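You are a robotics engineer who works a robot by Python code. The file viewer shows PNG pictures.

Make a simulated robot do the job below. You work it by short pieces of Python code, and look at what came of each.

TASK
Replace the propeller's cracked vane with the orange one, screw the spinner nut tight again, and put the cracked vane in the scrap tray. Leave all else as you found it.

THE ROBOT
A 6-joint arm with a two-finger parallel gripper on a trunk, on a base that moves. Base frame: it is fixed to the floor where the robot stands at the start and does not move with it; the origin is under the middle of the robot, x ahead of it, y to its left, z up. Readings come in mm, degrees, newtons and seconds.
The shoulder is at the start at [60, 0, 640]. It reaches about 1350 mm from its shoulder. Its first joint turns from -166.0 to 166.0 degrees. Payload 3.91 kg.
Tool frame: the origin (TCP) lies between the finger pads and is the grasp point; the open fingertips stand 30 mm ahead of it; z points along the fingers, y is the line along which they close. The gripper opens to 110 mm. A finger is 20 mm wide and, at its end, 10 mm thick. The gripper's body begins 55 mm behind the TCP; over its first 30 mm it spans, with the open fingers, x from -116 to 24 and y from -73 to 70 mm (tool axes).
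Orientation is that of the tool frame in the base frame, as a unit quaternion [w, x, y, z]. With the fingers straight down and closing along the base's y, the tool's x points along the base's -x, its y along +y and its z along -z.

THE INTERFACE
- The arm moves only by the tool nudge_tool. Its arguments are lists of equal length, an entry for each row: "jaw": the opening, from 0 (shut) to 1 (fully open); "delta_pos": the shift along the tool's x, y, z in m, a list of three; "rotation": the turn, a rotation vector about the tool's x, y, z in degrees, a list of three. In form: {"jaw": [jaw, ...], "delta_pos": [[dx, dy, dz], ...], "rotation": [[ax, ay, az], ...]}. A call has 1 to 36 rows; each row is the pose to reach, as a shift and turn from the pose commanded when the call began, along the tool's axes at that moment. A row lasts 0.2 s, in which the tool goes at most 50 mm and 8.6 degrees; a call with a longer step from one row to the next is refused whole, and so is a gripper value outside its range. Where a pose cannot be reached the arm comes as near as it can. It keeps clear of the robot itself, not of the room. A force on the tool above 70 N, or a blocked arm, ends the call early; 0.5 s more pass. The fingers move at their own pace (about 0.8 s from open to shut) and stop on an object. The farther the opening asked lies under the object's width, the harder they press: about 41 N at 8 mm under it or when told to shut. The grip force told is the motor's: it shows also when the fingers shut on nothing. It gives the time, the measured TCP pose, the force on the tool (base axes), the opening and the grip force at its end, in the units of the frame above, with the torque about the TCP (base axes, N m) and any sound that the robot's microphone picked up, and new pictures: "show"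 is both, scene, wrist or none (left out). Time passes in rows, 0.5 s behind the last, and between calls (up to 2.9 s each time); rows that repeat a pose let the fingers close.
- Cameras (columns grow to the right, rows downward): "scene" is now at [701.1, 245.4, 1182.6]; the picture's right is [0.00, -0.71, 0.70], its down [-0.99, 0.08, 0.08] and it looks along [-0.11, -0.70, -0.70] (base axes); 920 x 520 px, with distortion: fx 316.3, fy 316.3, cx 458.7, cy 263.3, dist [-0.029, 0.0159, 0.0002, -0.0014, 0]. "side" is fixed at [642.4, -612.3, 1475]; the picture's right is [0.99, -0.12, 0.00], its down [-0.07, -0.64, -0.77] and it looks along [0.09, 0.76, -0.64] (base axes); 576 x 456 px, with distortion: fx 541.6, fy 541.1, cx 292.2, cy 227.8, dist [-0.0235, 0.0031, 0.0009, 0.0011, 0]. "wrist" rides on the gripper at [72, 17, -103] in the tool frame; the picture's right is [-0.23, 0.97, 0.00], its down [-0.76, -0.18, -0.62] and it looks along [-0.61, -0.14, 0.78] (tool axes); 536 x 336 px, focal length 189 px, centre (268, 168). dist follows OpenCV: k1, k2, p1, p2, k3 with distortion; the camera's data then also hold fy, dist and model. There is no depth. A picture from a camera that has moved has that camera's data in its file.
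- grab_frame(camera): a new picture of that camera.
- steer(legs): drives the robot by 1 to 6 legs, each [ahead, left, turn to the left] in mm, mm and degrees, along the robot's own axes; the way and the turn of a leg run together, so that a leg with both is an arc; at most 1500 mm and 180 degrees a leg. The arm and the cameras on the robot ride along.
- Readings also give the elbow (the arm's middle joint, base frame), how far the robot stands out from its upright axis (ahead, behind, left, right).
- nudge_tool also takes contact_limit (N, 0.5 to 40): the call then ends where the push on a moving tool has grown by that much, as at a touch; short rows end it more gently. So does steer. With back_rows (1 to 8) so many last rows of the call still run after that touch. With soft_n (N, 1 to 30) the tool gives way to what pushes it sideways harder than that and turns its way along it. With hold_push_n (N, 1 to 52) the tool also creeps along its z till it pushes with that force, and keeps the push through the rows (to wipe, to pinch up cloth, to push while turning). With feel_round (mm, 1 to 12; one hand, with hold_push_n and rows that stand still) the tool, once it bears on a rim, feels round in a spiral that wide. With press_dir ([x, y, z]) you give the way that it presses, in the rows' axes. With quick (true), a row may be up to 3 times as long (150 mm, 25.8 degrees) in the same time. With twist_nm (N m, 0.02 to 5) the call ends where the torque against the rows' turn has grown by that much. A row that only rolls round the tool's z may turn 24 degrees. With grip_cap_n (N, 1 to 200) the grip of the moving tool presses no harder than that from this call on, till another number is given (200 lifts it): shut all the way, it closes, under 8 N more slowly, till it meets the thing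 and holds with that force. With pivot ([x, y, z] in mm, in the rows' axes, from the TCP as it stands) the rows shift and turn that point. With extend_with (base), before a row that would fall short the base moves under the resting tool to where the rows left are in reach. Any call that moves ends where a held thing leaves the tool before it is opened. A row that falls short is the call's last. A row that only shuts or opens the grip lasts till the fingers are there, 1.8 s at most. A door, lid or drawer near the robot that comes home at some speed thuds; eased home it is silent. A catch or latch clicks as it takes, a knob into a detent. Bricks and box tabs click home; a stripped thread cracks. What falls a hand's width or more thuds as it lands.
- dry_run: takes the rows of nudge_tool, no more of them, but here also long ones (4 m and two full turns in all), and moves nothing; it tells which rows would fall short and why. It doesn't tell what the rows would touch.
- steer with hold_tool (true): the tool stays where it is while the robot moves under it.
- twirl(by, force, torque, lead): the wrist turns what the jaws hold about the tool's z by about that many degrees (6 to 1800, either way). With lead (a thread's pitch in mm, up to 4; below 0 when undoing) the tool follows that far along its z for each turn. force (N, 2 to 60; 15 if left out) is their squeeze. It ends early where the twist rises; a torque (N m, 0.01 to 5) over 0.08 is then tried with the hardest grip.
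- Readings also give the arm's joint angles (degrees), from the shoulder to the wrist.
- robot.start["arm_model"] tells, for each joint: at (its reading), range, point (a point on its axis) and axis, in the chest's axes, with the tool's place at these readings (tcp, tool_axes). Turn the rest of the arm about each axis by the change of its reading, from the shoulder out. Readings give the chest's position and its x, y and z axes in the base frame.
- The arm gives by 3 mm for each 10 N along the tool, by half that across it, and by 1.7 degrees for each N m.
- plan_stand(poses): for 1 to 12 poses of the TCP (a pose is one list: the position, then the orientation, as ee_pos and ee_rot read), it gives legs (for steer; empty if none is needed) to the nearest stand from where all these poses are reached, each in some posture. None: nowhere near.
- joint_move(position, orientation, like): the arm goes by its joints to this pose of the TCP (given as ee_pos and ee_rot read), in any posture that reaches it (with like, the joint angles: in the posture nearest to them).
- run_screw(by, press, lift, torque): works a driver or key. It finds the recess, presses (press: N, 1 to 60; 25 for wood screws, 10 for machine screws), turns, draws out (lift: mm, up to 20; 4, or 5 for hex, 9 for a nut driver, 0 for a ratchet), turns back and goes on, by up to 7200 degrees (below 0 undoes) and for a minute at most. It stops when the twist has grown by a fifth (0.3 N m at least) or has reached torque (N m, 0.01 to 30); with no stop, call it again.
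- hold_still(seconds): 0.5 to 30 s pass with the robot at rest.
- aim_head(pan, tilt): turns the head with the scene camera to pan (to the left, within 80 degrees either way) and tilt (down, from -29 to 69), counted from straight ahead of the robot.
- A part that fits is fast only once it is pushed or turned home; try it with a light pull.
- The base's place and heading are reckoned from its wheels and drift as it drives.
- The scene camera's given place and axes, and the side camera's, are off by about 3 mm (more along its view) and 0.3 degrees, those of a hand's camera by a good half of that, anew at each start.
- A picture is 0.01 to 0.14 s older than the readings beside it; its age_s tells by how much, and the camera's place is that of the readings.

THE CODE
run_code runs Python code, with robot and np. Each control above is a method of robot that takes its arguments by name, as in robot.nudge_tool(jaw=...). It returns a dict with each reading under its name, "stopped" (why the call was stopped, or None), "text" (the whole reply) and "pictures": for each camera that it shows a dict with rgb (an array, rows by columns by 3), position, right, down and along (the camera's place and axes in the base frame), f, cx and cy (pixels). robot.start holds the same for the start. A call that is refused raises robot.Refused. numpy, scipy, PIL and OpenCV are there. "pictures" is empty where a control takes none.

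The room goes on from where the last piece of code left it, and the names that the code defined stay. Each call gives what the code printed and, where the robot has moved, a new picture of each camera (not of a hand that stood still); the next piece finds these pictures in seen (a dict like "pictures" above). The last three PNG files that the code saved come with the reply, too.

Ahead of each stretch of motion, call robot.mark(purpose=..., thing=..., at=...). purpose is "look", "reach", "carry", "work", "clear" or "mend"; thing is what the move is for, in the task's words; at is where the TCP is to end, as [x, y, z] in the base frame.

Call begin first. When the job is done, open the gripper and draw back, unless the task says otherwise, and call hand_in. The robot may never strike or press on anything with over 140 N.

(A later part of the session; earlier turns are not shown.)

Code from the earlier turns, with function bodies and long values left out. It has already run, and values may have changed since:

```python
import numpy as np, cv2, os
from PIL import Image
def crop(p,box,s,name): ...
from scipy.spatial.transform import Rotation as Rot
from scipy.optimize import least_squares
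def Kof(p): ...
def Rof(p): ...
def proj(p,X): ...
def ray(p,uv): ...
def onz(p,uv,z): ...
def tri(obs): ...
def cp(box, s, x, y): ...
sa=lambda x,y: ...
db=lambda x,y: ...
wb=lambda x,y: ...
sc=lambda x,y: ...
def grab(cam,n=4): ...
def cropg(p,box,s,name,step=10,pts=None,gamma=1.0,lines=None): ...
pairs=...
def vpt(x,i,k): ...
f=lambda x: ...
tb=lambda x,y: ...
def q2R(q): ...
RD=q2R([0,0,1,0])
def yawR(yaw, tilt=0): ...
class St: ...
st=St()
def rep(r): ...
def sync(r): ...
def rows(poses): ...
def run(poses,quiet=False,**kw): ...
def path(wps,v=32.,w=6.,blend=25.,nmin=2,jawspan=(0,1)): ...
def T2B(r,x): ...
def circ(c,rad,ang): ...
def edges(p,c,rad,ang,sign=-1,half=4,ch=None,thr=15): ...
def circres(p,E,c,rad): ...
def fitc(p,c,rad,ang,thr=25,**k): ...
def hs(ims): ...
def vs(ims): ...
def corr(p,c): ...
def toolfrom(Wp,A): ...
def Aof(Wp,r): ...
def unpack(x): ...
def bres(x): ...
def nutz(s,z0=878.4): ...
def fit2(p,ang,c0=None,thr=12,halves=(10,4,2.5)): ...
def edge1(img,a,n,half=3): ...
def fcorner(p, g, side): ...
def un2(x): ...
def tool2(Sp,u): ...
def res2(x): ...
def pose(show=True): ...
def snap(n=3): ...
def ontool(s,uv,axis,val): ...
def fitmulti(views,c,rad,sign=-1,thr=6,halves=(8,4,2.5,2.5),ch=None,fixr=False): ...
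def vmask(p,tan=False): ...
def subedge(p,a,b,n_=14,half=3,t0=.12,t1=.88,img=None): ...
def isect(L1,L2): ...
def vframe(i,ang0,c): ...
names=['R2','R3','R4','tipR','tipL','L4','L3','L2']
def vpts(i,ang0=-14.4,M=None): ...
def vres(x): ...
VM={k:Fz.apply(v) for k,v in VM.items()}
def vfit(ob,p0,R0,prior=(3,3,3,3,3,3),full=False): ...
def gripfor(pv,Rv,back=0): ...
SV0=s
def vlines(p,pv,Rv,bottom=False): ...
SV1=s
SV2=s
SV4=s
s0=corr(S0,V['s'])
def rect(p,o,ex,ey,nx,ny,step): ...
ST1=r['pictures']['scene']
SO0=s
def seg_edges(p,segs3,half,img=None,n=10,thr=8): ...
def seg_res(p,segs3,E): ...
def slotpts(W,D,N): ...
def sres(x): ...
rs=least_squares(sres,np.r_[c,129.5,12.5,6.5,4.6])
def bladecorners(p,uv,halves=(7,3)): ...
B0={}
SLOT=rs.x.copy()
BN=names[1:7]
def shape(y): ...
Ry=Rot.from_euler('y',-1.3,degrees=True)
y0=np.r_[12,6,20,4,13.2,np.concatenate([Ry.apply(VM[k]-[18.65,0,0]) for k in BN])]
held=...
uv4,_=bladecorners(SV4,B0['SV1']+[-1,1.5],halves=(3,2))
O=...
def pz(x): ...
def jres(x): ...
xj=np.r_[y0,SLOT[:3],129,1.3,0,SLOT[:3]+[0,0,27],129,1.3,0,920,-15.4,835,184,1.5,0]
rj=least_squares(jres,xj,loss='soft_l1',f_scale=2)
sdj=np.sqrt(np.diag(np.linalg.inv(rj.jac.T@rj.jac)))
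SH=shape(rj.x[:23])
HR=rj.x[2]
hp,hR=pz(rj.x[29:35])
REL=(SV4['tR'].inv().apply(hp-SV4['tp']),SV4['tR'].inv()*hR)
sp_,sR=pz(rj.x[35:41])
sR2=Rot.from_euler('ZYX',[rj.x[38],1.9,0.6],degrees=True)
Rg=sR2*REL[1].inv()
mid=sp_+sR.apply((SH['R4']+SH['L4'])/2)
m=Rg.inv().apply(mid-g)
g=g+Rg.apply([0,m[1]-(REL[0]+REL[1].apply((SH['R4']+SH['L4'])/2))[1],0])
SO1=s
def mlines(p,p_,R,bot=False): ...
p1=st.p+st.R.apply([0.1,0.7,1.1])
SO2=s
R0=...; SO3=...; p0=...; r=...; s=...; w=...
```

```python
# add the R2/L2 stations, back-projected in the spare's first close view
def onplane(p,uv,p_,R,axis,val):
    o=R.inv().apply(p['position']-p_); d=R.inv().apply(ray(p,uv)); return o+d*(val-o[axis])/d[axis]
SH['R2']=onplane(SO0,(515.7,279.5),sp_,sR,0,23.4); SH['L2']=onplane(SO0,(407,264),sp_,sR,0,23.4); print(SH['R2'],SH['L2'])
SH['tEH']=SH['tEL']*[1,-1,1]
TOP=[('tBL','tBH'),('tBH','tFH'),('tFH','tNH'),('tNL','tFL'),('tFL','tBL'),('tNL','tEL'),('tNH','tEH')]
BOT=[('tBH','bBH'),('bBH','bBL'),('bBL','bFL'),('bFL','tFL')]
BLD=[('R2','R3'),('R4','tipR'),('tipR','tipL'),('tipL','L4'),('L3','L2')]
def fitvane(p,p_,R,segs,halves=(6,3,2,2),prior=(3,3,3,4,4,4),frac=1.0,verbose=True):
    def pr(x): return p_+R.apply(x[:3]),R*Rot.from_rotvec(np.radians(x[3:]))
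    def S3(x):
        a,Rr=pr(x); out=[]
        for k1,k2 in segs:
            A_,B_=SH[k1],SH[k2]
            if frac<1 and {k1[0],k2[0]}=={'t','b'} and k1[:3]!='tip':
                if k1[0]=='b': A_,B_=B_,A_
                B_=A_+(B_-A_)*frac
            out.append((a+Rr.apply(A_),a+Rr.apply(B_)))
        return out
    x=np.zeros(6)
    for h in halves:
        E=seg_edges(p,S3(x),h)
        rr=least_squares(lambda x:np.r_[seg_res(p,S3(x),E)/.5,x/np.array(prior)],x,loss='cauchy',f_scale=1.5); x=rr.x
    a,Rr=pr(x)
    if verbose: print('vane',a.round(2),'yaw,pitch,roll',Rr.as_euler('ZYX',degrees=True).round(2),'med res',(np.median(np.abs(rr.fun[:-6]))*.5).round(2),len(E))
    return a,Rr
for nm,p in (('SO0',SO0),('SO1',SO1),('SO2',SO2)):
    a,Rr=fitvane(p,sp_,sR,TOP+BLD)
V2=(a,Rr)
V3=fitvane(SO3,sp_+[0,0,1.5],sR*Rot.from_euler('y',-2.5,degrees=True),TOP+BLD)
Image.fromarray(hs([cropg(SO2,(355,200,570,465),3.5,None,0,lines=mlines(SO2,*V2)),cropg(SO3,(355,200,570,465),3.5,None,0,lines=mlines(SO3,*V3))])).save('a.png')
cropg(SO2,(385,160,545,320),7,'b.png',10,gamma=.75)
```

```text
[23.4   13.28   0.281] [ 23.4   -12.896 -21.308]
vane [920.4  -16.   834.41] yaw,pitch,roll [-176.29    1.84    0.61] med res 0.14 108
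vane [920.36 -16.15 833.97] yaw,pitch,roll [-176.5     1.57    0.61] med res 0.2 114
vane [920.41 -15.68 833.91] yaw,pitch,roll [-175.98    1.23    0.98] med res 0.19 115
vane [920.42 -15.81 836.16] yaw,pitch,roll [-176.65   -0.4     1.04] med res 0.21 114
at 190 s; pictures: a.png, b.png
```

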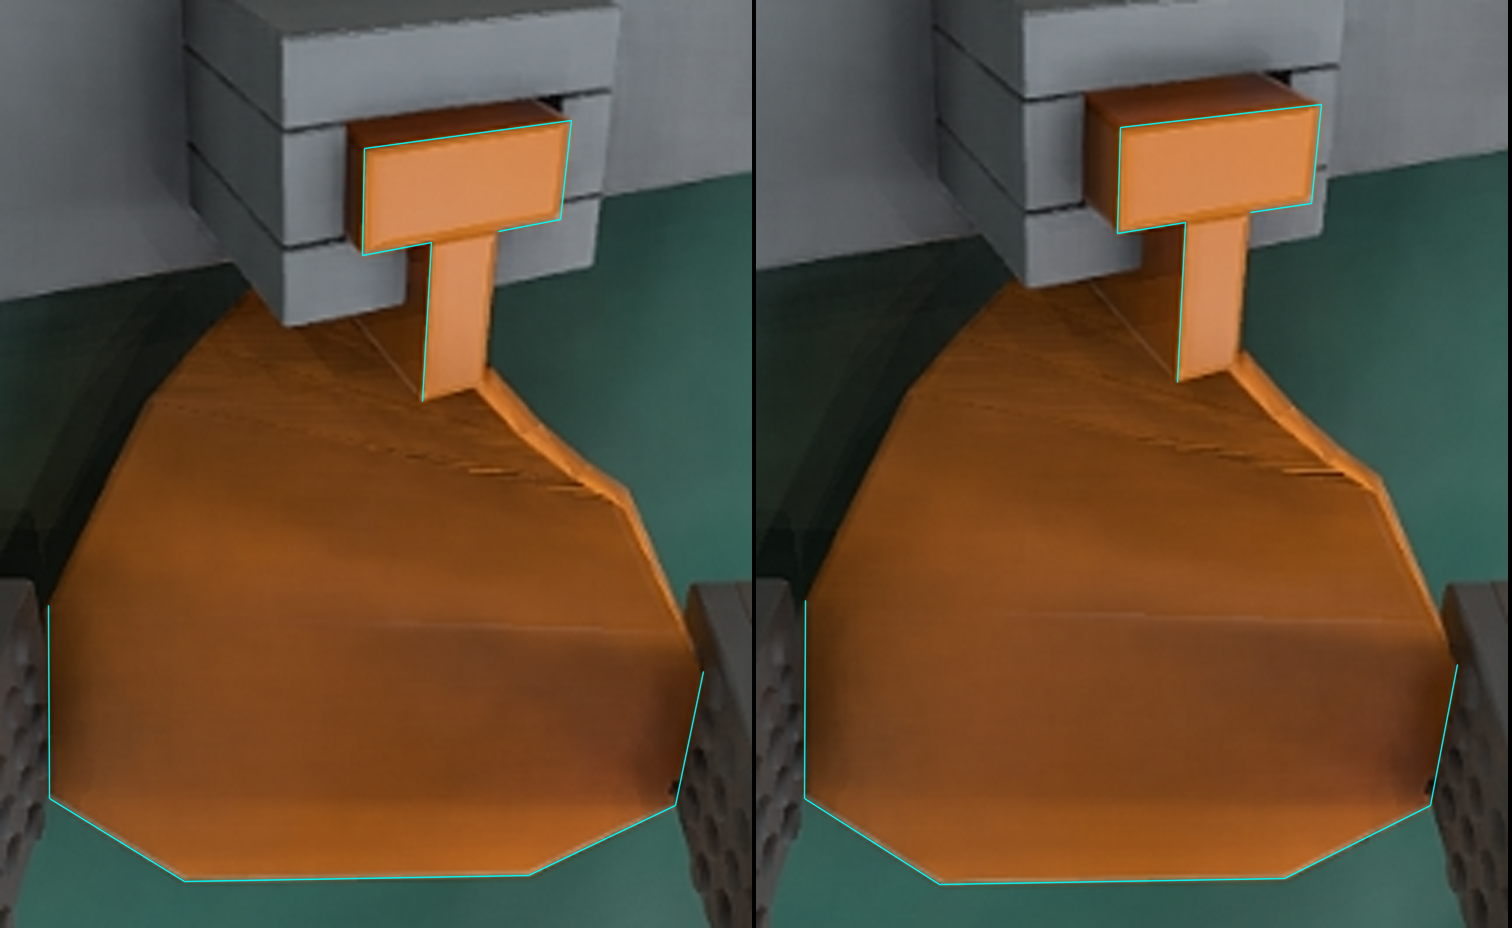

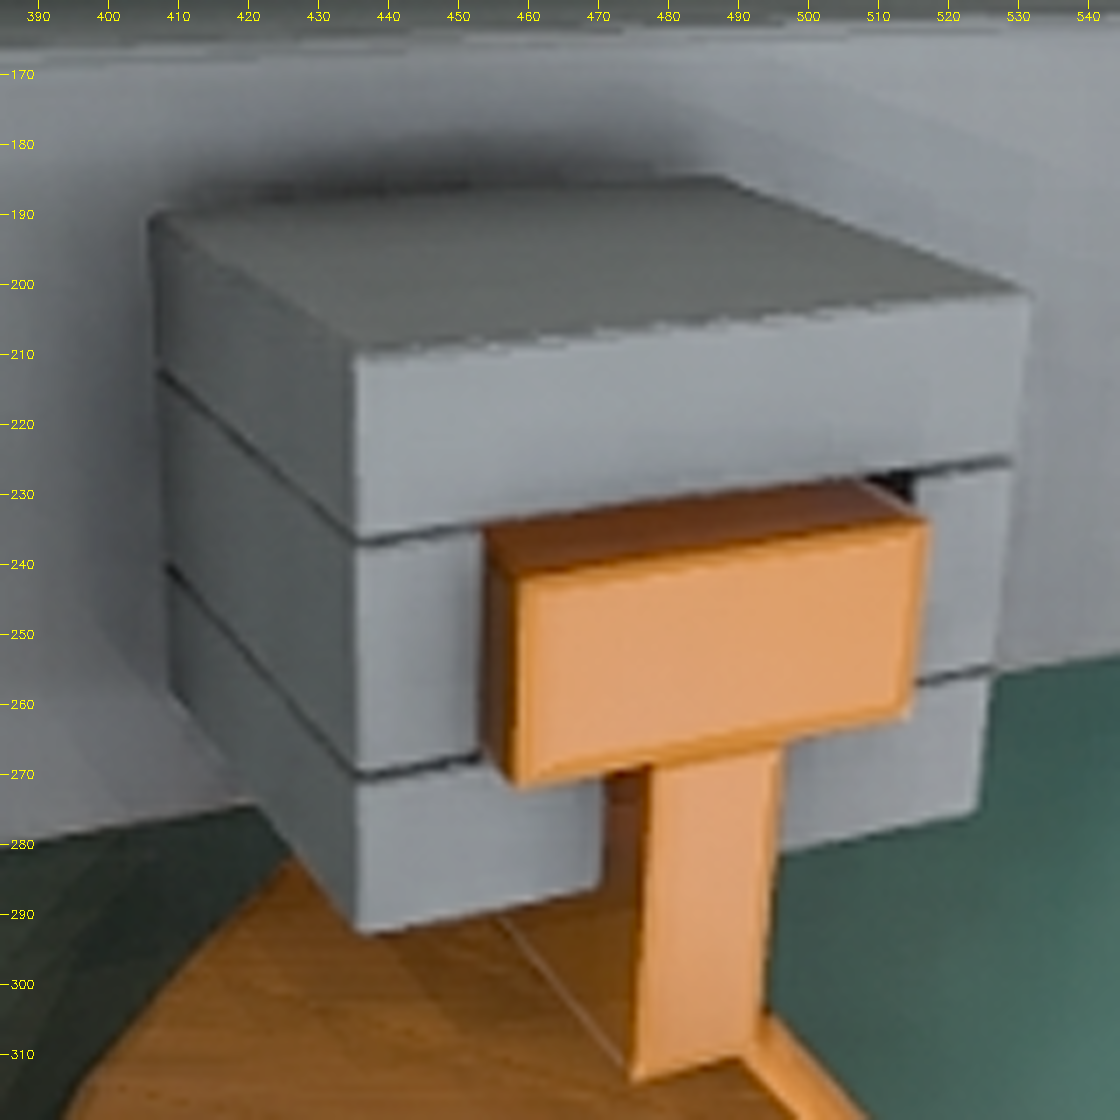

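```python
def about(p,R,c,Rw):  # turn the tool pose by the base-frame rotation Rw about the point c
    return c+Rw.apply(p-c),Rw*R
a,Rr=V3; cen=a+Rr.apply([0,0,-11])
Rw=Rot.from_rotvec(Rr.apply([0,np.radians(0.9),0]))
p1,R1=about(st.p,st.R,cen,Rw); p1=p1+[0.6,-0.3,0]
r=run([(p1+[0,0,d],R1,0) for d in (0.8,2,3.5,5.5,7.5,9,9)],contact_limit=4); pose()
s,w=snap(); SO4=s
def carried(Vp,s_old,s_new):
    Rw=s_new['tR']*s_old['tR'].inv(); return s_new['tp']+Rw.apply(Vp[0]-s_old['tp']),Rw*Vp[1]
e=carried(V3,SO3,s); print('expected',e[0].round(2),e[1].as_euler('ZYX',degrees=True).round(2))
V4=fitvane(s,*e,TOP+BLD)
cropg(s,(385,160,545,320),7,'a.png',10,gamma=.75,lines=mlines(s,*V4))
```

```text
{'t': 191.7, 'ee_pos': [868.8, -9.6, 858.8], 'ee_rot': [0.018, -0.042, 0.976, -0.212], 'force': [-0.2, 1.1, -1.5], 'ft_torque': [0.03, 0.04, 0.07], 'gripper_width': 50.6, 'finger_force': 40.9, 'joint angles': [-5.4, 21.8, 0.0, 86.1, -25.8, 72.8, 8.5], 'stopped': None}
   joints allow a turn about the tool's z of: [160.0, -180.0]
   tool [869.23  -8.82 857.62] rpy [-24.55  -0.96   4.96]
expected [920.38 -16.41 845.1 ] [-176.51    0.55    0.93]
vane [920.33 -16.44 845.07] yaw,pitch,roll [-176.54    0.56    1.  ] med res 0.2 114
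at 192 s; pictures: scene, wrist, side, a.png
```

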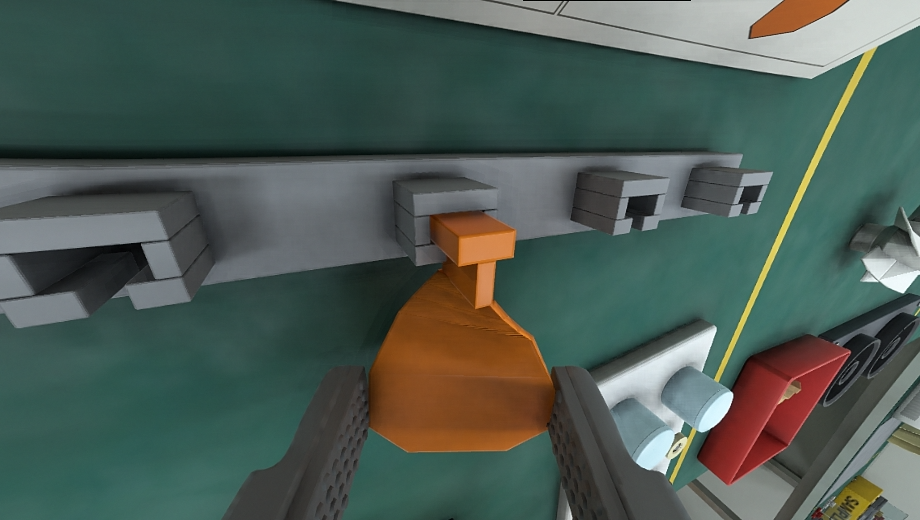

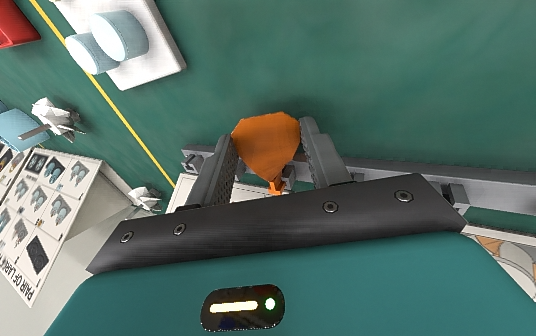

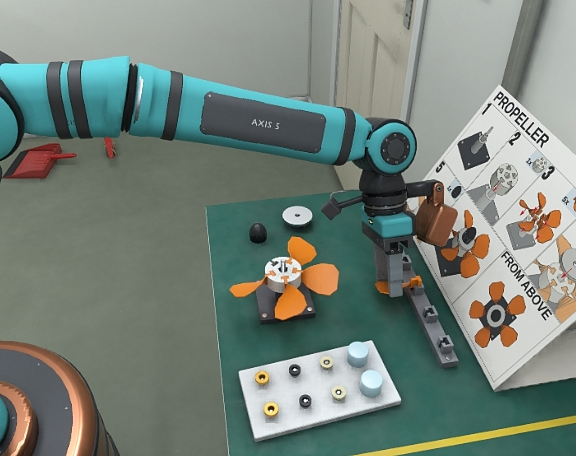

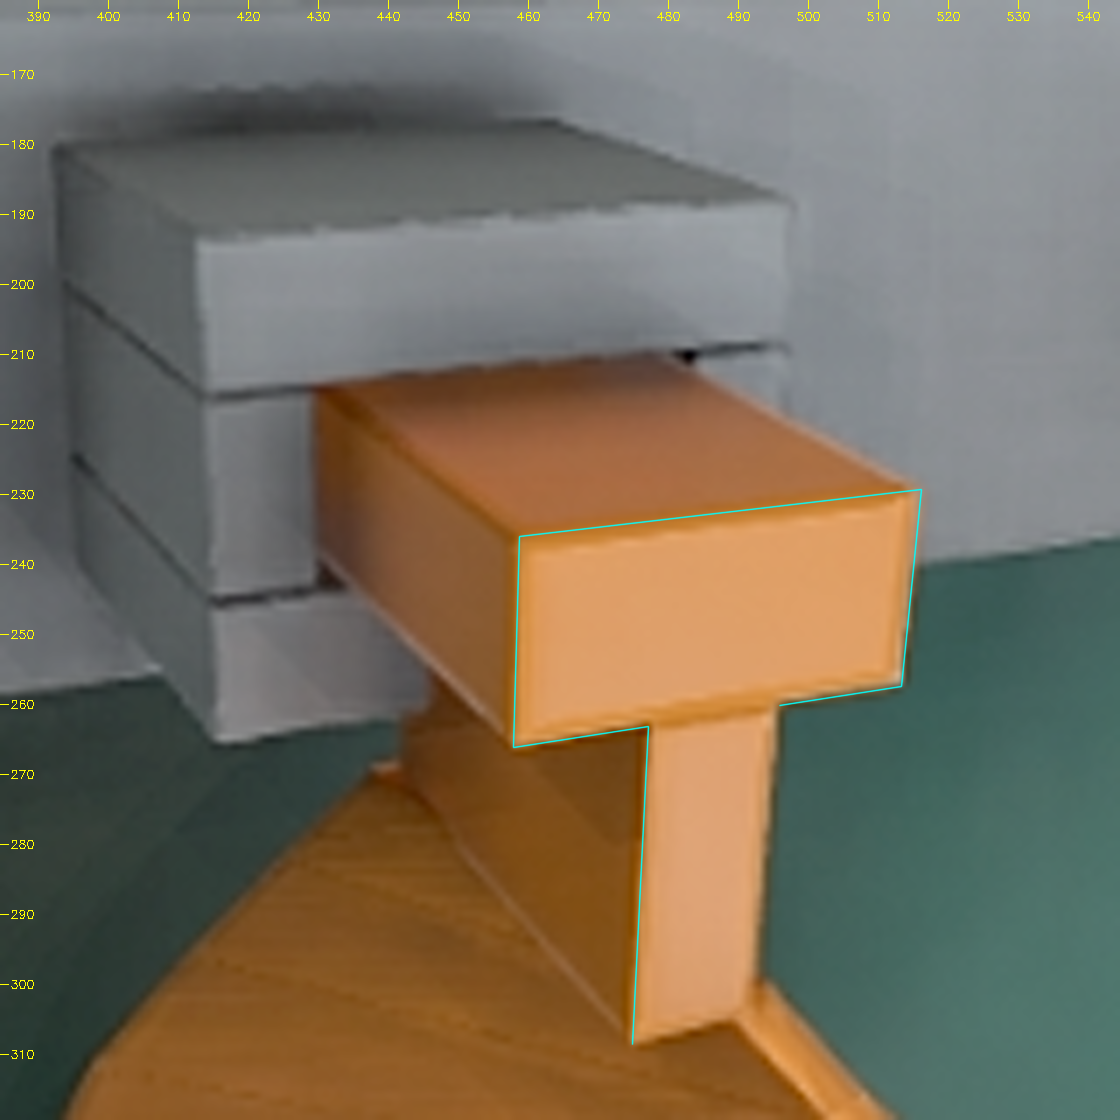

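```python
p0=st.p+[0.1,0.2,0];R0=st.R
r=run([(p0+[0,0,d],R0,0) for d in (1.5,4,7,10,13,16)],contact_limit=4); pose()
s,w=snap(); SO5=s
e=carried(V4,SO4,s); print('expected',e[0].round(2),e[1].as_euler('ZYX',degrees=True).round(2))
V5=fitvane(s,*e,TOP+BOT+BLD)
print('reference:'); VR=fitvane(SV4,hp,hR,TOP+BOT+BLD)
Image.fromarray(hs([cropg(s,(410,185,535,320),6,None,10,gamma=.75,lines=mlines(s,*V5,True)),cropg(SV4,(410,185,535,320),6,None,10,gamma=.75,lines=mlines(SV4,*VR,True))])).save('a.png')
```

```text
{'t': 193.4, 'ee_pos': [870.8, -9.0, 872.8], 'ee_rot': [0.017, -0.04, 0.976, -0.213], 'force': [0.1, 0.0, 0.3], 'ft_torque': [-0.02, 0.01, -0.02], 'gripper_width': 50.6, 'finger_force': 41.6, 'joint angles': [-5.4, 21.5, 0.0, 84.9, -25.7, 74.1, 8.0], 'stopped': None}
   joints allow a turn about the tool's z of: [160.0, -180.0]
   tool [869.51  -9.09 873.07] rpy [-24.61  -1.02   4.82]
expected [920.61 -16.85 860.58] [-176.68    0.61    1.06]
vane [920.62 -16.81 860.63] yaw,pitch,roll [-176.56    0.61    0.94] med res 0.25 153
reference:
vane [686.64  15.08 901.37] yaw,pitch,roll [128.78   1.9    0.83] med res 0.17 155
at 193 s; pictures: scene, wrist, side, a.png
```

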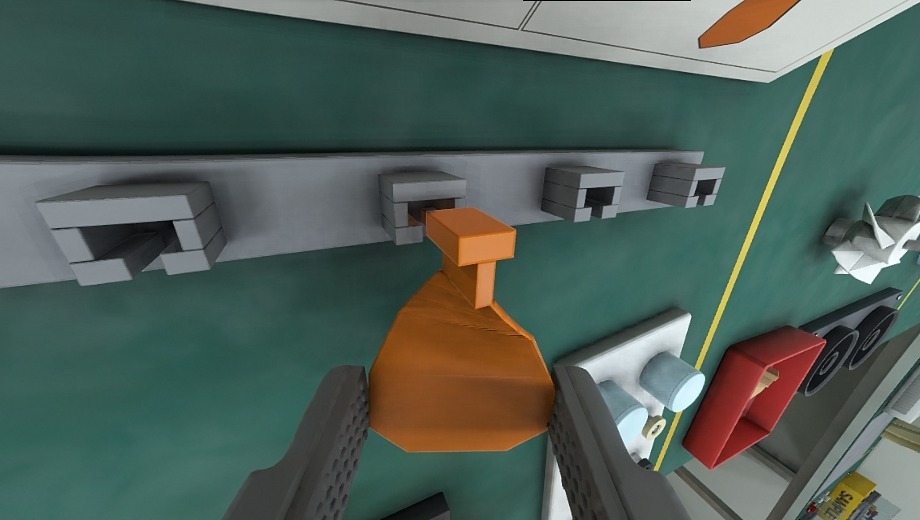

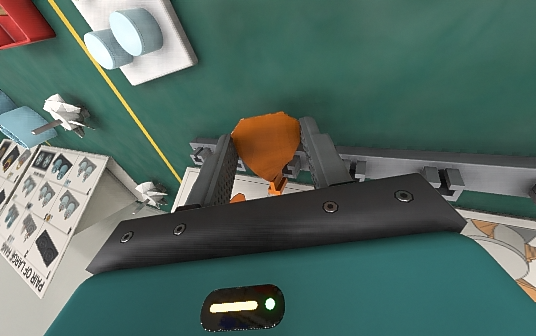

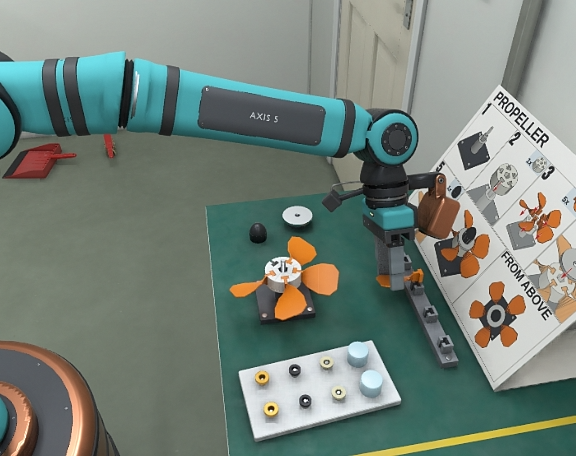

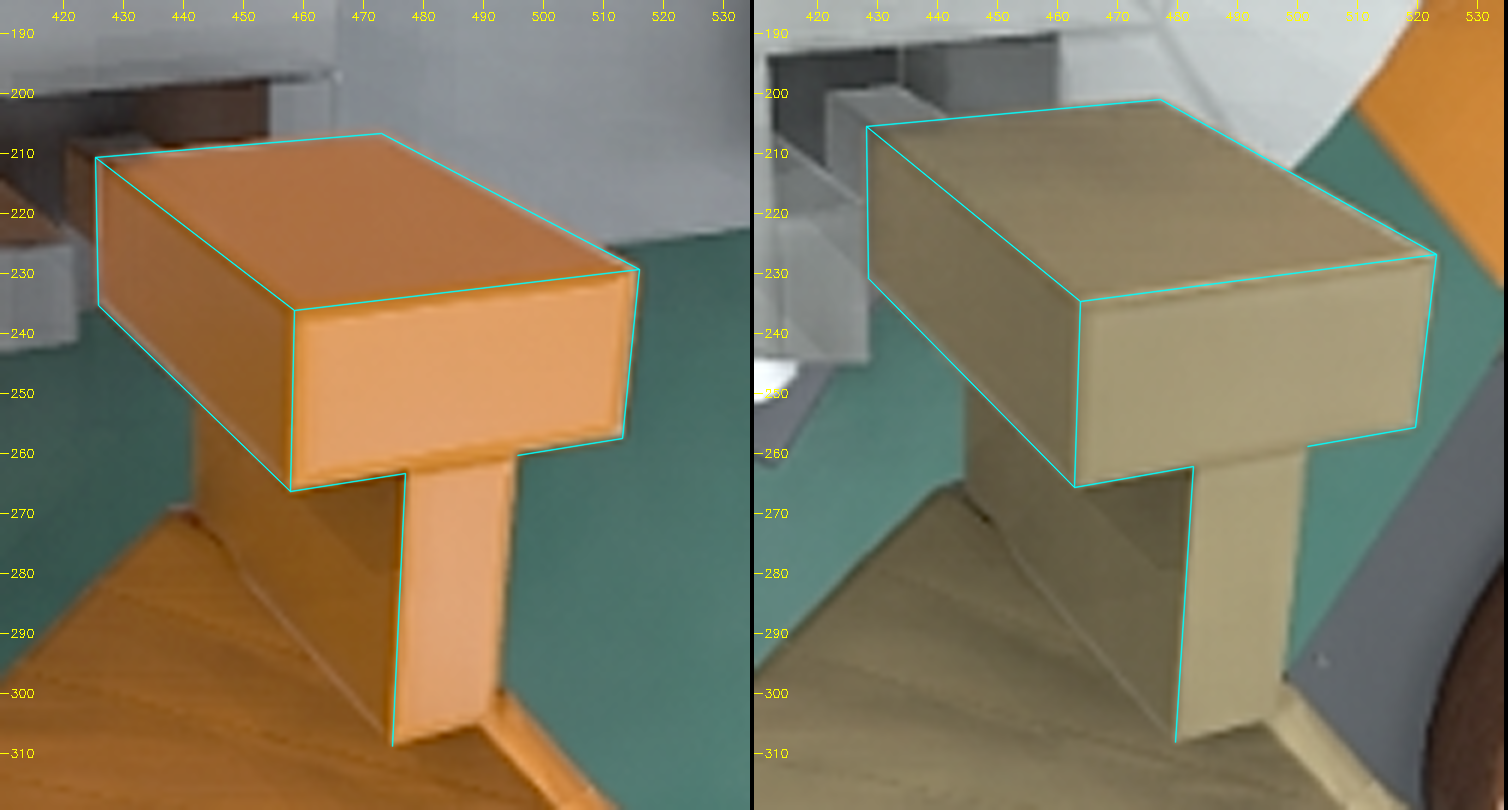

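```python
def relof(Vp,s): return s['tR'].inv().apply(Vp[0]-s['tp']),s['tR'].inv()*Vp[1]
def toolfor(vp,vR,rel):
    R=vR*rel[1].inv(); return vp-R.apply(rel[0]),R
RELO=relof(V5,SO5)
RT=Rot.from_euler('ZYX',[129.0,-0.2,0.7],degrees=True)
def vtarget(h,slot=None,RT_=None):  # root's lower end h mm above the slot's mouth, centred on it
    slot=SLOT if slot is None else slot; RT_=RT if RT_ is None else RT_
    if h>=0: return slot[:3]+[0,0,h]-RT_.apply([0,0,-HR]),RT_
    return slot[:3]-RT_.apply([0,0,-HR-h]),RT_
t1,Rt=toolfor(*vtarget(6),RELO); print(t1,(Rt*RD.inv()).as_euler('xyz',degrees=True))
pp=path([(st.p+[-4,0,65],st.R,0),([770,55,952],yawR(-25,24.5),0),(t1+[0,0,42],Rt,0),(t1,Rt,0)],v=28,w=6,blend=20)
print(len(pp),robot.dry_run(**rows(pp))['text']); r=run(pp); pose()
s,w=snap(); SI0=s
e=carried(V5,SO5,s); print('expected',e[0].round(2),e[1].as_euler('ZYX',degrees=True).round(2))
VI0=fitvane(s,*e,TOP+BOT+BLD)
def slotlines(p,sl):
    R=Rot.from_euler('z',sl[3],degrees=True); M=slotpts(*SLOT[4:7]); 
    return [proj(p,sl[:3]+R.apply(np.array([M[k] for k in ('NH','FH','BH','BL','FL','NL')])))]
cropg(s,(385,160,545,320),7,'a.png',10,gamma=.75,lines=mlines(s,*VI0,True)+slotlines(s,SLOT))
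```

```text
[664.187  60.528 911.423] [-24.355  -0.213 -49.62 ]
18 every row is in reach
{'t': 197.4, 'ee_pos': [663.6, 62.1, 910.7], 'ee_rot': [-0.086, 0.411, 0.888, -0.191], 'force': [-0.7, -0.6, 0.5], 'ft_torque': [0.01, 0.02, 0.02], 'gripper_width': 50.6, 'finger_force': 40.8, 'joint angles': [-9.9, 8.8, 0.0, 98.3, -12.3, 93.5, 61.1], 'stopped': None}
   joints allow a turn about the tool's z of: [110.0, -230.0]
   tool [663.15  61.03 911.16] rpy [-24.07  -0.32 -49.68]
expected [686.54  15.14 898.  ] [128.94  -0.1    0.41]
vane [686.44  15.09 897.87] yaw,pitch,roll [128.81  -0.21   0.52] med res 0.24 152
at 197 s; pictures: scene, wrist, side, a.png
```

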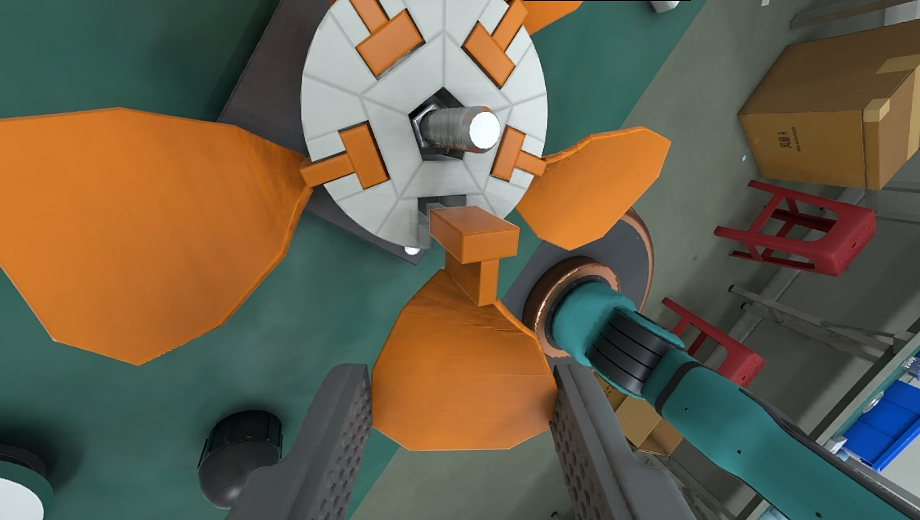

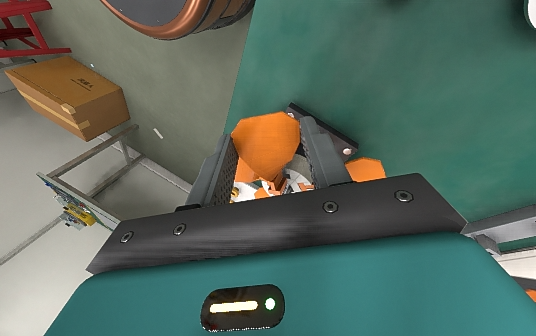

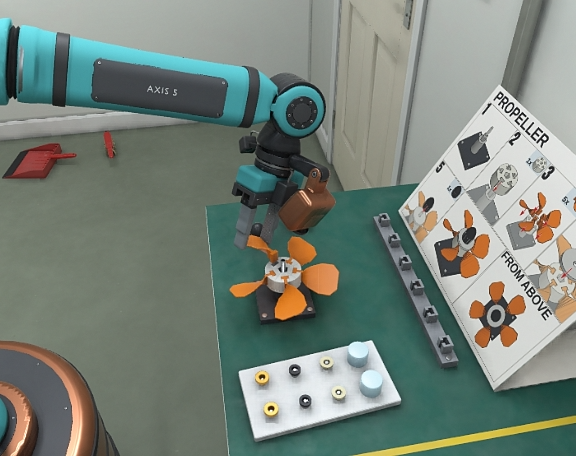

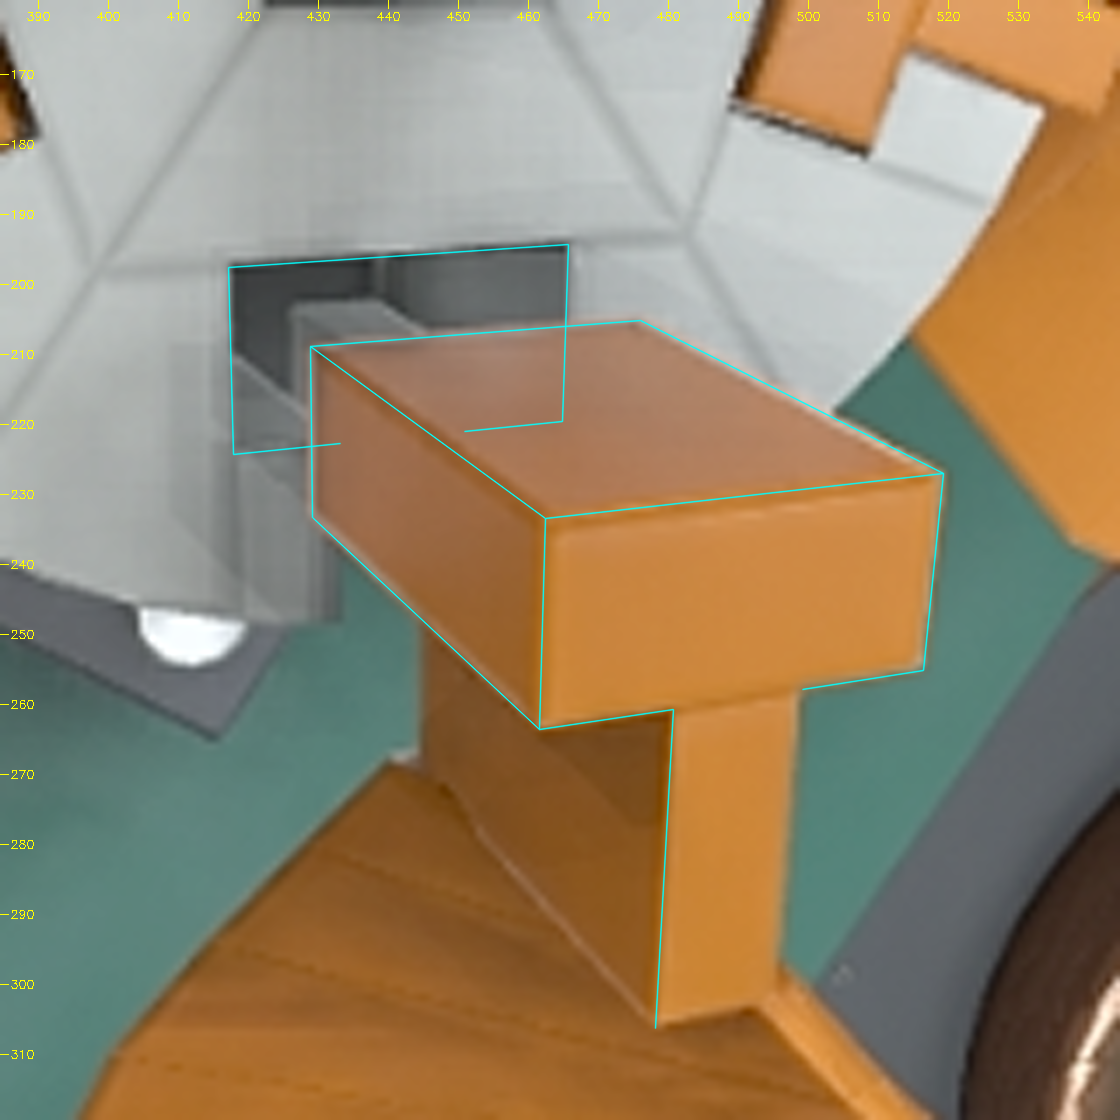

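```python
def fitslot(p,sl0,which=(('BL','BH'),('BL','FL')),hi=0.0):
    M=slotpts(*SLOT[4:7]); x=sl0[[0,1]].copy()
    def S3(x):
        R=Rot.from_euler('z',sl0[3],degrees=True); o=np.r_[x,sl0[2]]
        L=[(o+R.apply(M['BL']),o+R.apply(M['BH'])),(o+R.apply(M['BL']),o+R.apply(np.array(M['BL'])*.5+np.array(M['FL'])*.5))]
        if hi: L.append((o+R.apply(M['BH']),o+R.apply(np.array(M['BH'])*(1-hi)+np.array(M['FH'])*hi)))
        return L
    for h in (3,2):
        E=seg_edges(p,S3(x),h); x=least_squares(lambda x:seg_res(p,S3(x),E),x,loss='cauchy',f_scale=.4).x
    o=sl0.copy(); o[:2]=x; return o
def report(Vp,sl):
    R=Rot.from_euler('z',sl[3],degrees=True); b=Vp[0]+Vp[1].apply([0,0,-HR]); o=R.inv().apply(b-sl[:3])
    zz=np.clip(-(Vp[0][2]-sl[2]),-HR,0); m=R.inv().apply(Vp[0]+Vp[1].apply([0,0,zz])-sl[:3])
    print('root end r,t,h',o.round(2),' at mouth',m.round(2),'rel yaw,pitch,roll',(R.inv()*Vp[1]).as_euler('ZYX',degrees=True).round(2)); return o
SL4=fitslot(SV4,SLOT,hi=.45); SLc=fitslot(SI0,SLOT,hi=.45); print(SL4[:2],SLc[:2])
report(VR,SL4); report(VI0,SLc)
def goto_h(Vp,s,sl,h,steps,bias=(0,0),**kw):
    vp,vR=vtarget(h,sl); vp=vp+Rot.from_euler('z',sl[3],degrees=True).apply([bias[0],bias[1],0])
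    t,R=toolfor(vp,vR,relof(Vp,s)); p0=st.p.copy(); d=t-p0; print('move',d.round(2),(st.R.inv()*R).as_rotvec(degrees=True).round(2))
    return run([(p0+np.r_[d[:2]*min(1,u*2+.3),d[2]*u],R,0) for u in steps],**kw)
def look(Vp,sold,segs=TOP+BOT+BLD,frac=1.0,hi=0.0,name='a.png'):
    s,w=snap(); e=carried(Vp,sold,s); print('expected',e[0].round(2),e[1].as_euler('ZYX',degrees=True).round(2))
    Vn=fitvane(s,*e,segs,frac=frac)
    Image.fromarray(hs([cropg(s,(405,180,535,320),6,None,10,gamma=.75),cropg(s,(405,180,535,320),6,None,10,gamma=.75,lines=mlines(s,*Vn,True)+slotlines(s,SLc))])).save(name)
    return s,Vn
r=goto_h(VI0,SI0,SLc,3.2,(.3,.7,1,1)); pose()
SI1,VI1=look(VI0,SI0); print(fitslot(SI1,SLc)[:2]); o=report(VI1,SLc)
```

```text
[687.377  14.327] [687.384  14.392]
root end r,t,h [0.43 0.37 9.16]  at mouth [0.43 0.37 9.16] rel yaw,pitch,roll [-0.14  1.9   0.83]
root end r,t,h [1.2  0.47 5.64]  at mouth [1.2  0.47 5.64] rel yaw,pitch,roll [-0.11 -0.21  0.52]
move [ 1.04 -0.65 -2.48] [ 0.18 -0.08 -0.18]
{'t': 198.3, 'ee_pos': [663.8, 60.7, 910.2], 'ee_rot': [-0.086, 0.411, 0.888, -0.191], 'force': [-0.6, -0.1, 0.3], 'ft_torque': [0.0, 0.0, 0.0], 'gripper_width': 50.6, 'finger_force': 41.0, 'joint angles': [-9.8, 8.9, 0.0, 98.4, -12.3, 93.3, 61.0], 'stopped': None}
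   joints allow a turn about the tool's z of: [110.0, -230.0]
   tool [664.04  59.91 909.95] rpy [-24.07  -0.33 -49.67]
expected [687.34  13.97 896.67] [128.82  -0.19   0.52]
vane [687.37  13.98 896.7 ] yaw,pitch,roll [128.84  -0.17   0.53] med res 0.22 152
[687.531  14.425]
root end r,t,h [-0.26  0.44  4.47]  at mouth [-0.26  0.44  4.47] rel yaw,pitch,roll [-0.08 -0.17  0.53]
at 198 s; pictures: scene, wrist, side, a.png
```

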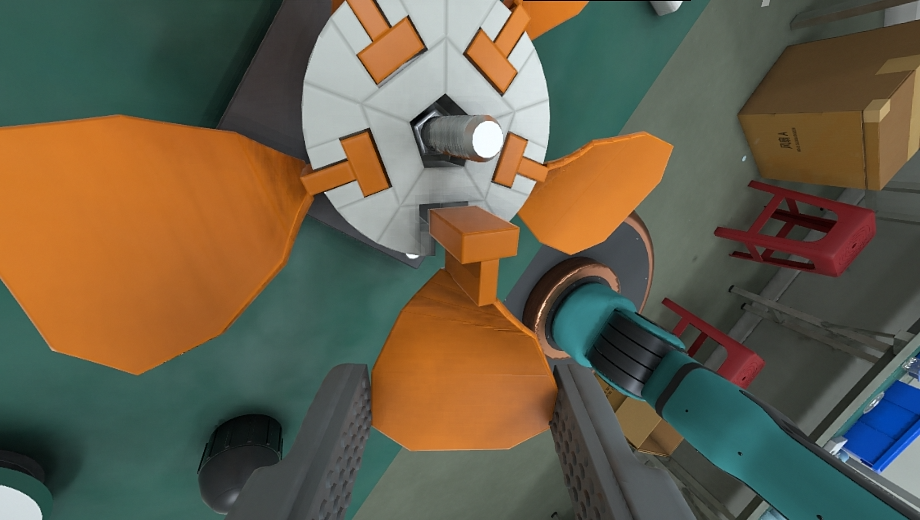

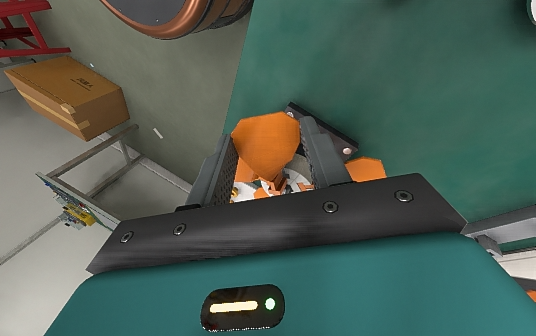

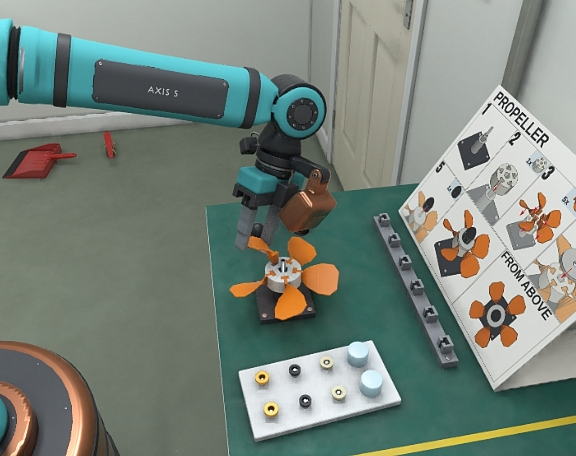

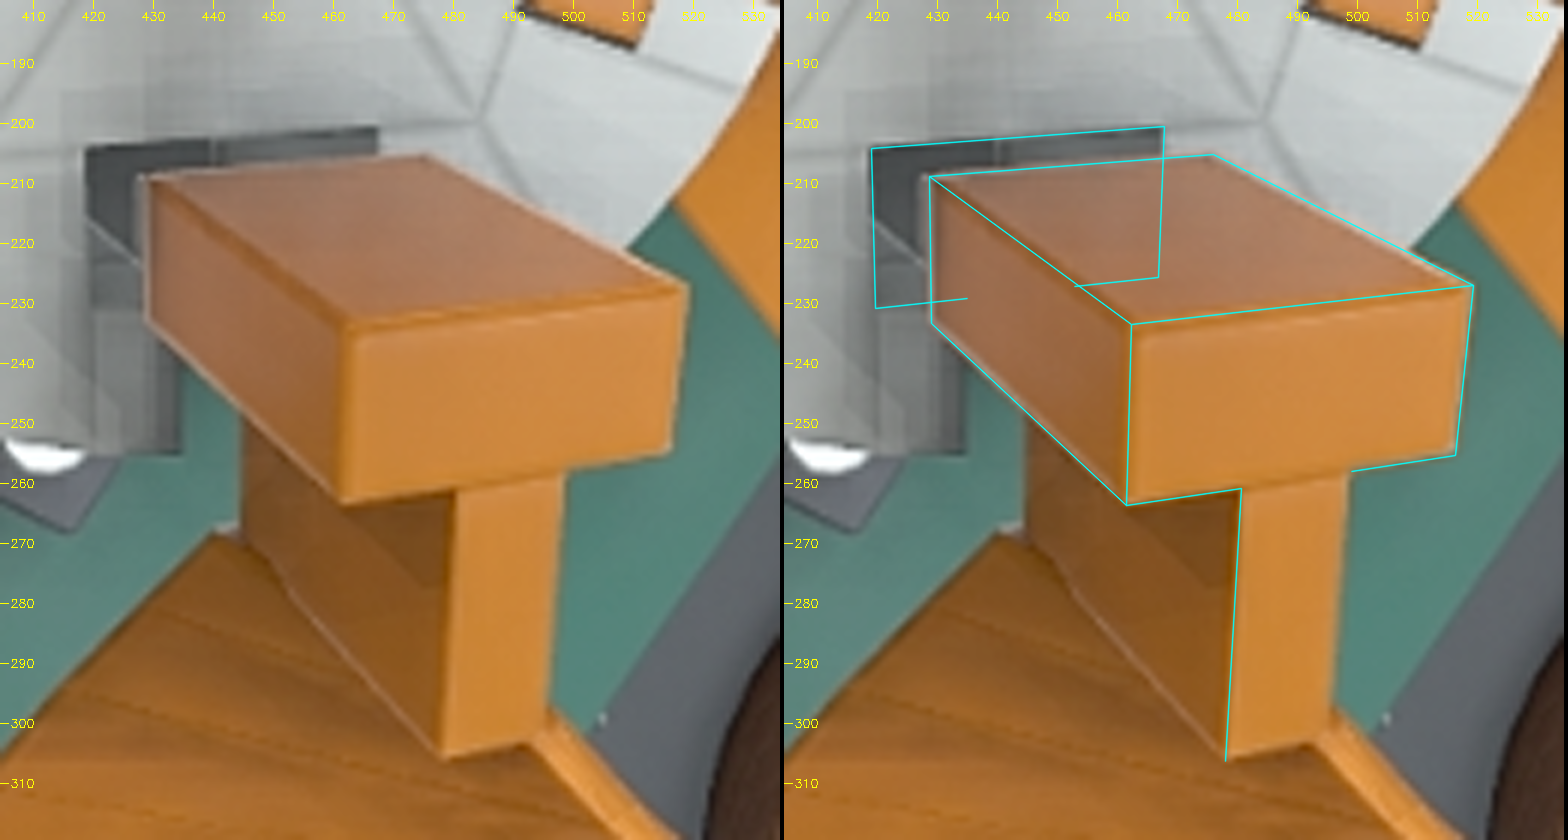

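```python
SLc[:2]=[687.46,14.41]
RSL=Rot.from_euler('z',SLc[3],degrees=True)
def step(d_rt,dz,us=(.35,.7,1,1),rot=None,**kw):
    d=RSL.apply([d_rt[0],d_rt[1],0]); p0=st.p.copy(); R=st.R
    print('cmd',d[:2].round(2),dz)
    r=run([(p0+d*min(1,u*2+.3)+[0,0,dz*u],R,0) for u in us],**kw); pose(); print('   went',(st.p-p0).round(2)); return r
o=report(VI1,SLc)
r=step(-o[:2],-3.2,contact_limit=2)
SI2,VI2=look(VI1,SI1); print(fitslot(SI2,SLc)[:2]); o=report(VI2,SLc)
```

```text
root end r,t,h [-0.22  0.52  4.47]  at mouth [-0.22  0.52  4.47] rel yaw,pitch,roll [-0.08 -0.17  0.53]
cmd [0.26 0.5 ] -3.2
{'t': 199.5, 'ee_pos': [666.0, 62.4, 906.7], 'ee_rot': [-0.084, 0.411, 0.887, -0.191], 'force': [-0.5, 0.5, 1.1], 'ft_torque': [-0.01, -0.01, -0.03], 'gripper_width': 50.6, 'finger_force': 40.9, 'joint angles': [-9.9, 9.1, 0.0, 98.5, -12.3, 93.1, 61.2], 'stopped': None}
   joints allow a turn about the tool's z of: [110.0, -230.0]
   tool [665.25  61.41 906.73] rpy [-24.08  -0.35 -49.68]
   went [ 1.21  1.5  -3.21]
expected [688.57  15.47 893.5 ] [128.82  -0.16   0.54]
vane [688.46  15.48 893.37] yaw,pitch,roll [128.74  -0.21   0.56] med res 0.25 152
[687.78   14.593]
root end r,t,h [ 0.27 -1.27  1.14]  at mouth [ 0.27 -1.27  1.14] rel yaw,pitch,roll [-0.18 -0.21  0.56]
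at 200 s; pictures: scene, wrist, side, a.png
```

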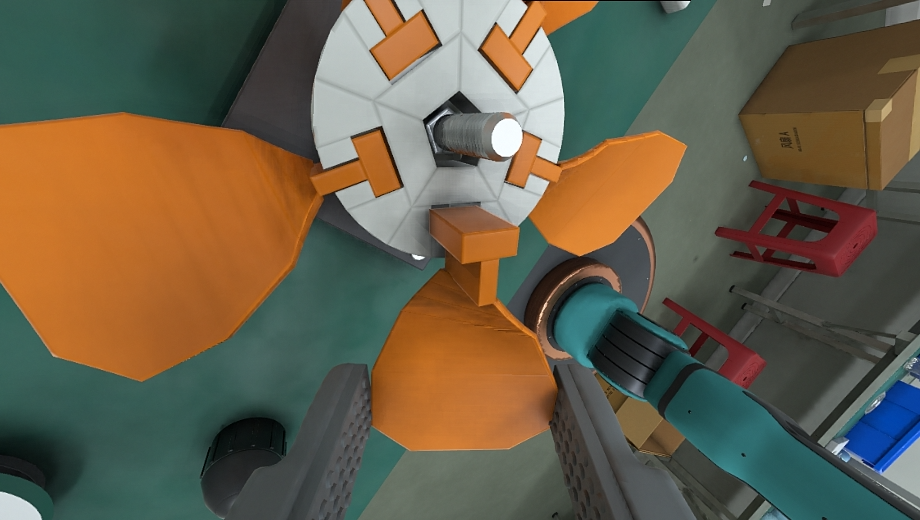

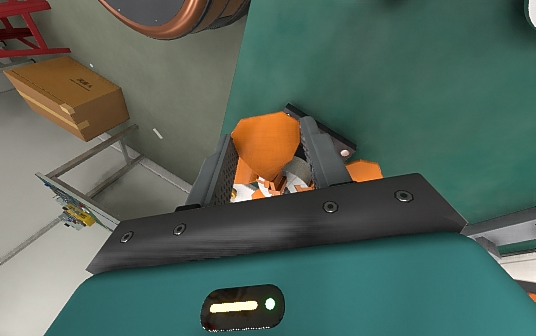

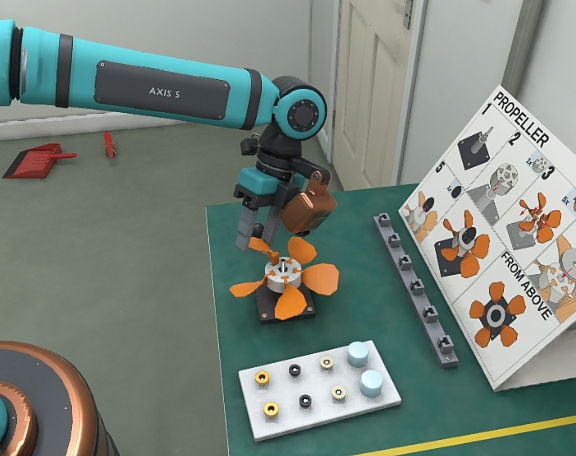

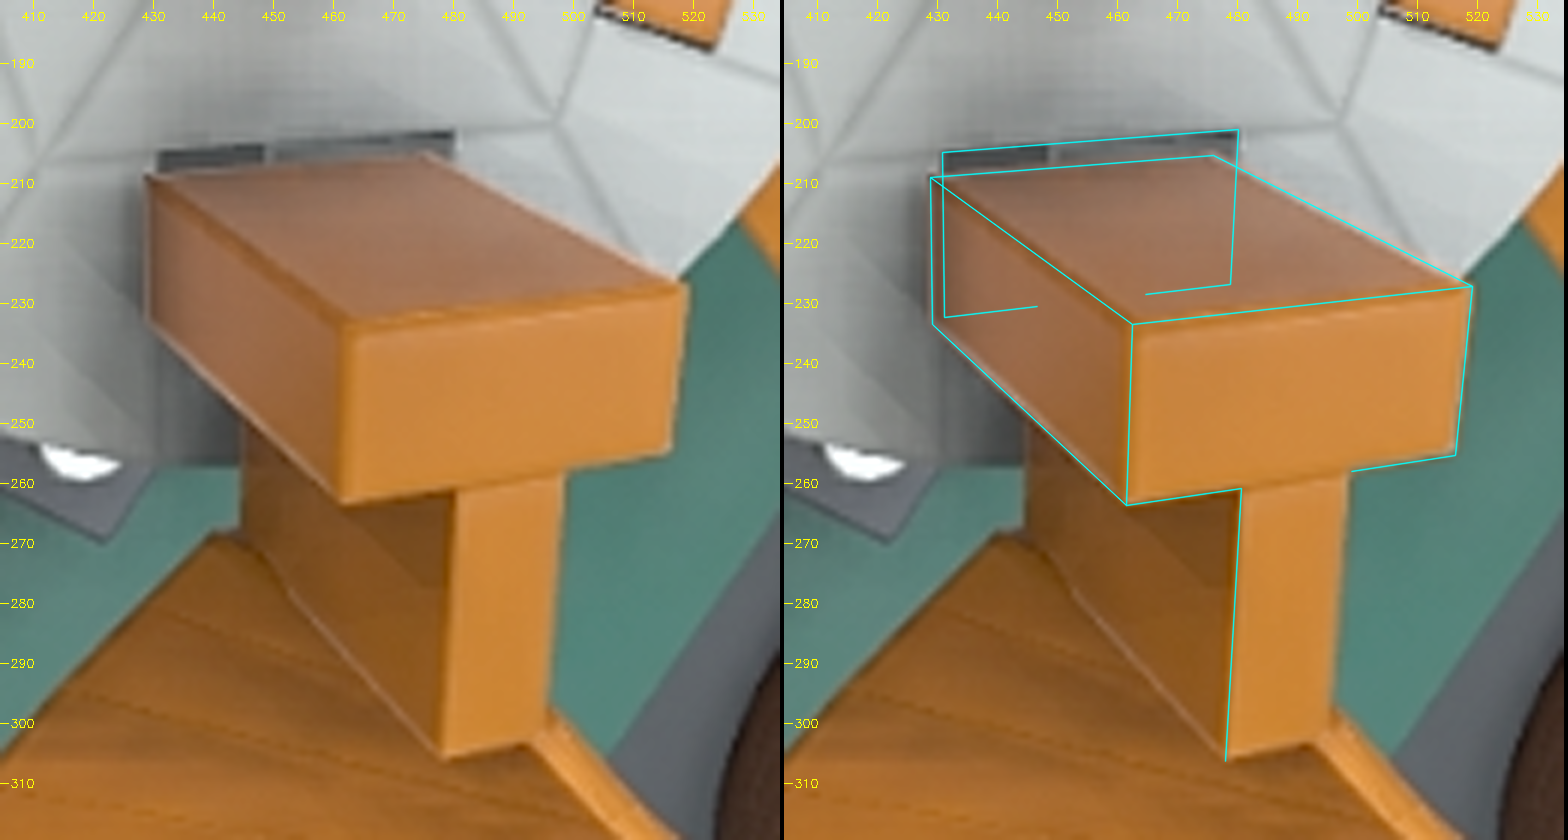

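```python
print('neck bottom',[onplane(SV4,uv,*VR,1,-2).round(2) for uv in ((444.7,250),(444.7,262))])
print('blade root bottom',onplane(SV4,(441.5,265),*VR,0,13).round(2))
RR=Rot.from_euler('z',183.6,degrees=True); o_=np.array([920.4,-16,834.])
t=tri([(SO0,(436.3,171.5)),(SO3,(431,202.3)),(SO4,(412.7,193.3))]); print('block top',t)
cropg(SO0,(400,150,520,245),9,'b.png',10,gamma=.7)
t2=tri([(SO3,(404,185.5)),(SO4,(392.2,180.3)),(SO2,(405.5,190.3))]); print('block foot',t2)
d=ray(SO3,(404,185.5)); k=np.linalg.lstsq(np.c_[d,[0,0,1]],t[0]-SO3['position'],rcond=None)[0]; print('block height',k[1])
cropg(ST1,(425,160,500,240),12,'a.png',10,gamma=.7)
cropg(SI2,(415,195,495,275),12,'c.png',10,gamma=.6)
```

```text
neck bottom [array([  8.19,  -2.  , -18.61]), array([ 11.31,  -2.  , -18.56])]
blade root bottom [ 13.    -2.08 -20.5 ]
block top (array([927.8,  -6.2, 831. ]), array([-0.3, -0.2, -0. ,  0.2,  0.2, -0. ]))
block foot (array([927.6,  -6.4, 812.5]), array([-0.2, -0.3, -0.2,  0.4,  0.4, -0. ]))
block height 17.364010697604254
at 200 s; pictures: b.png, a.png, c.png
```

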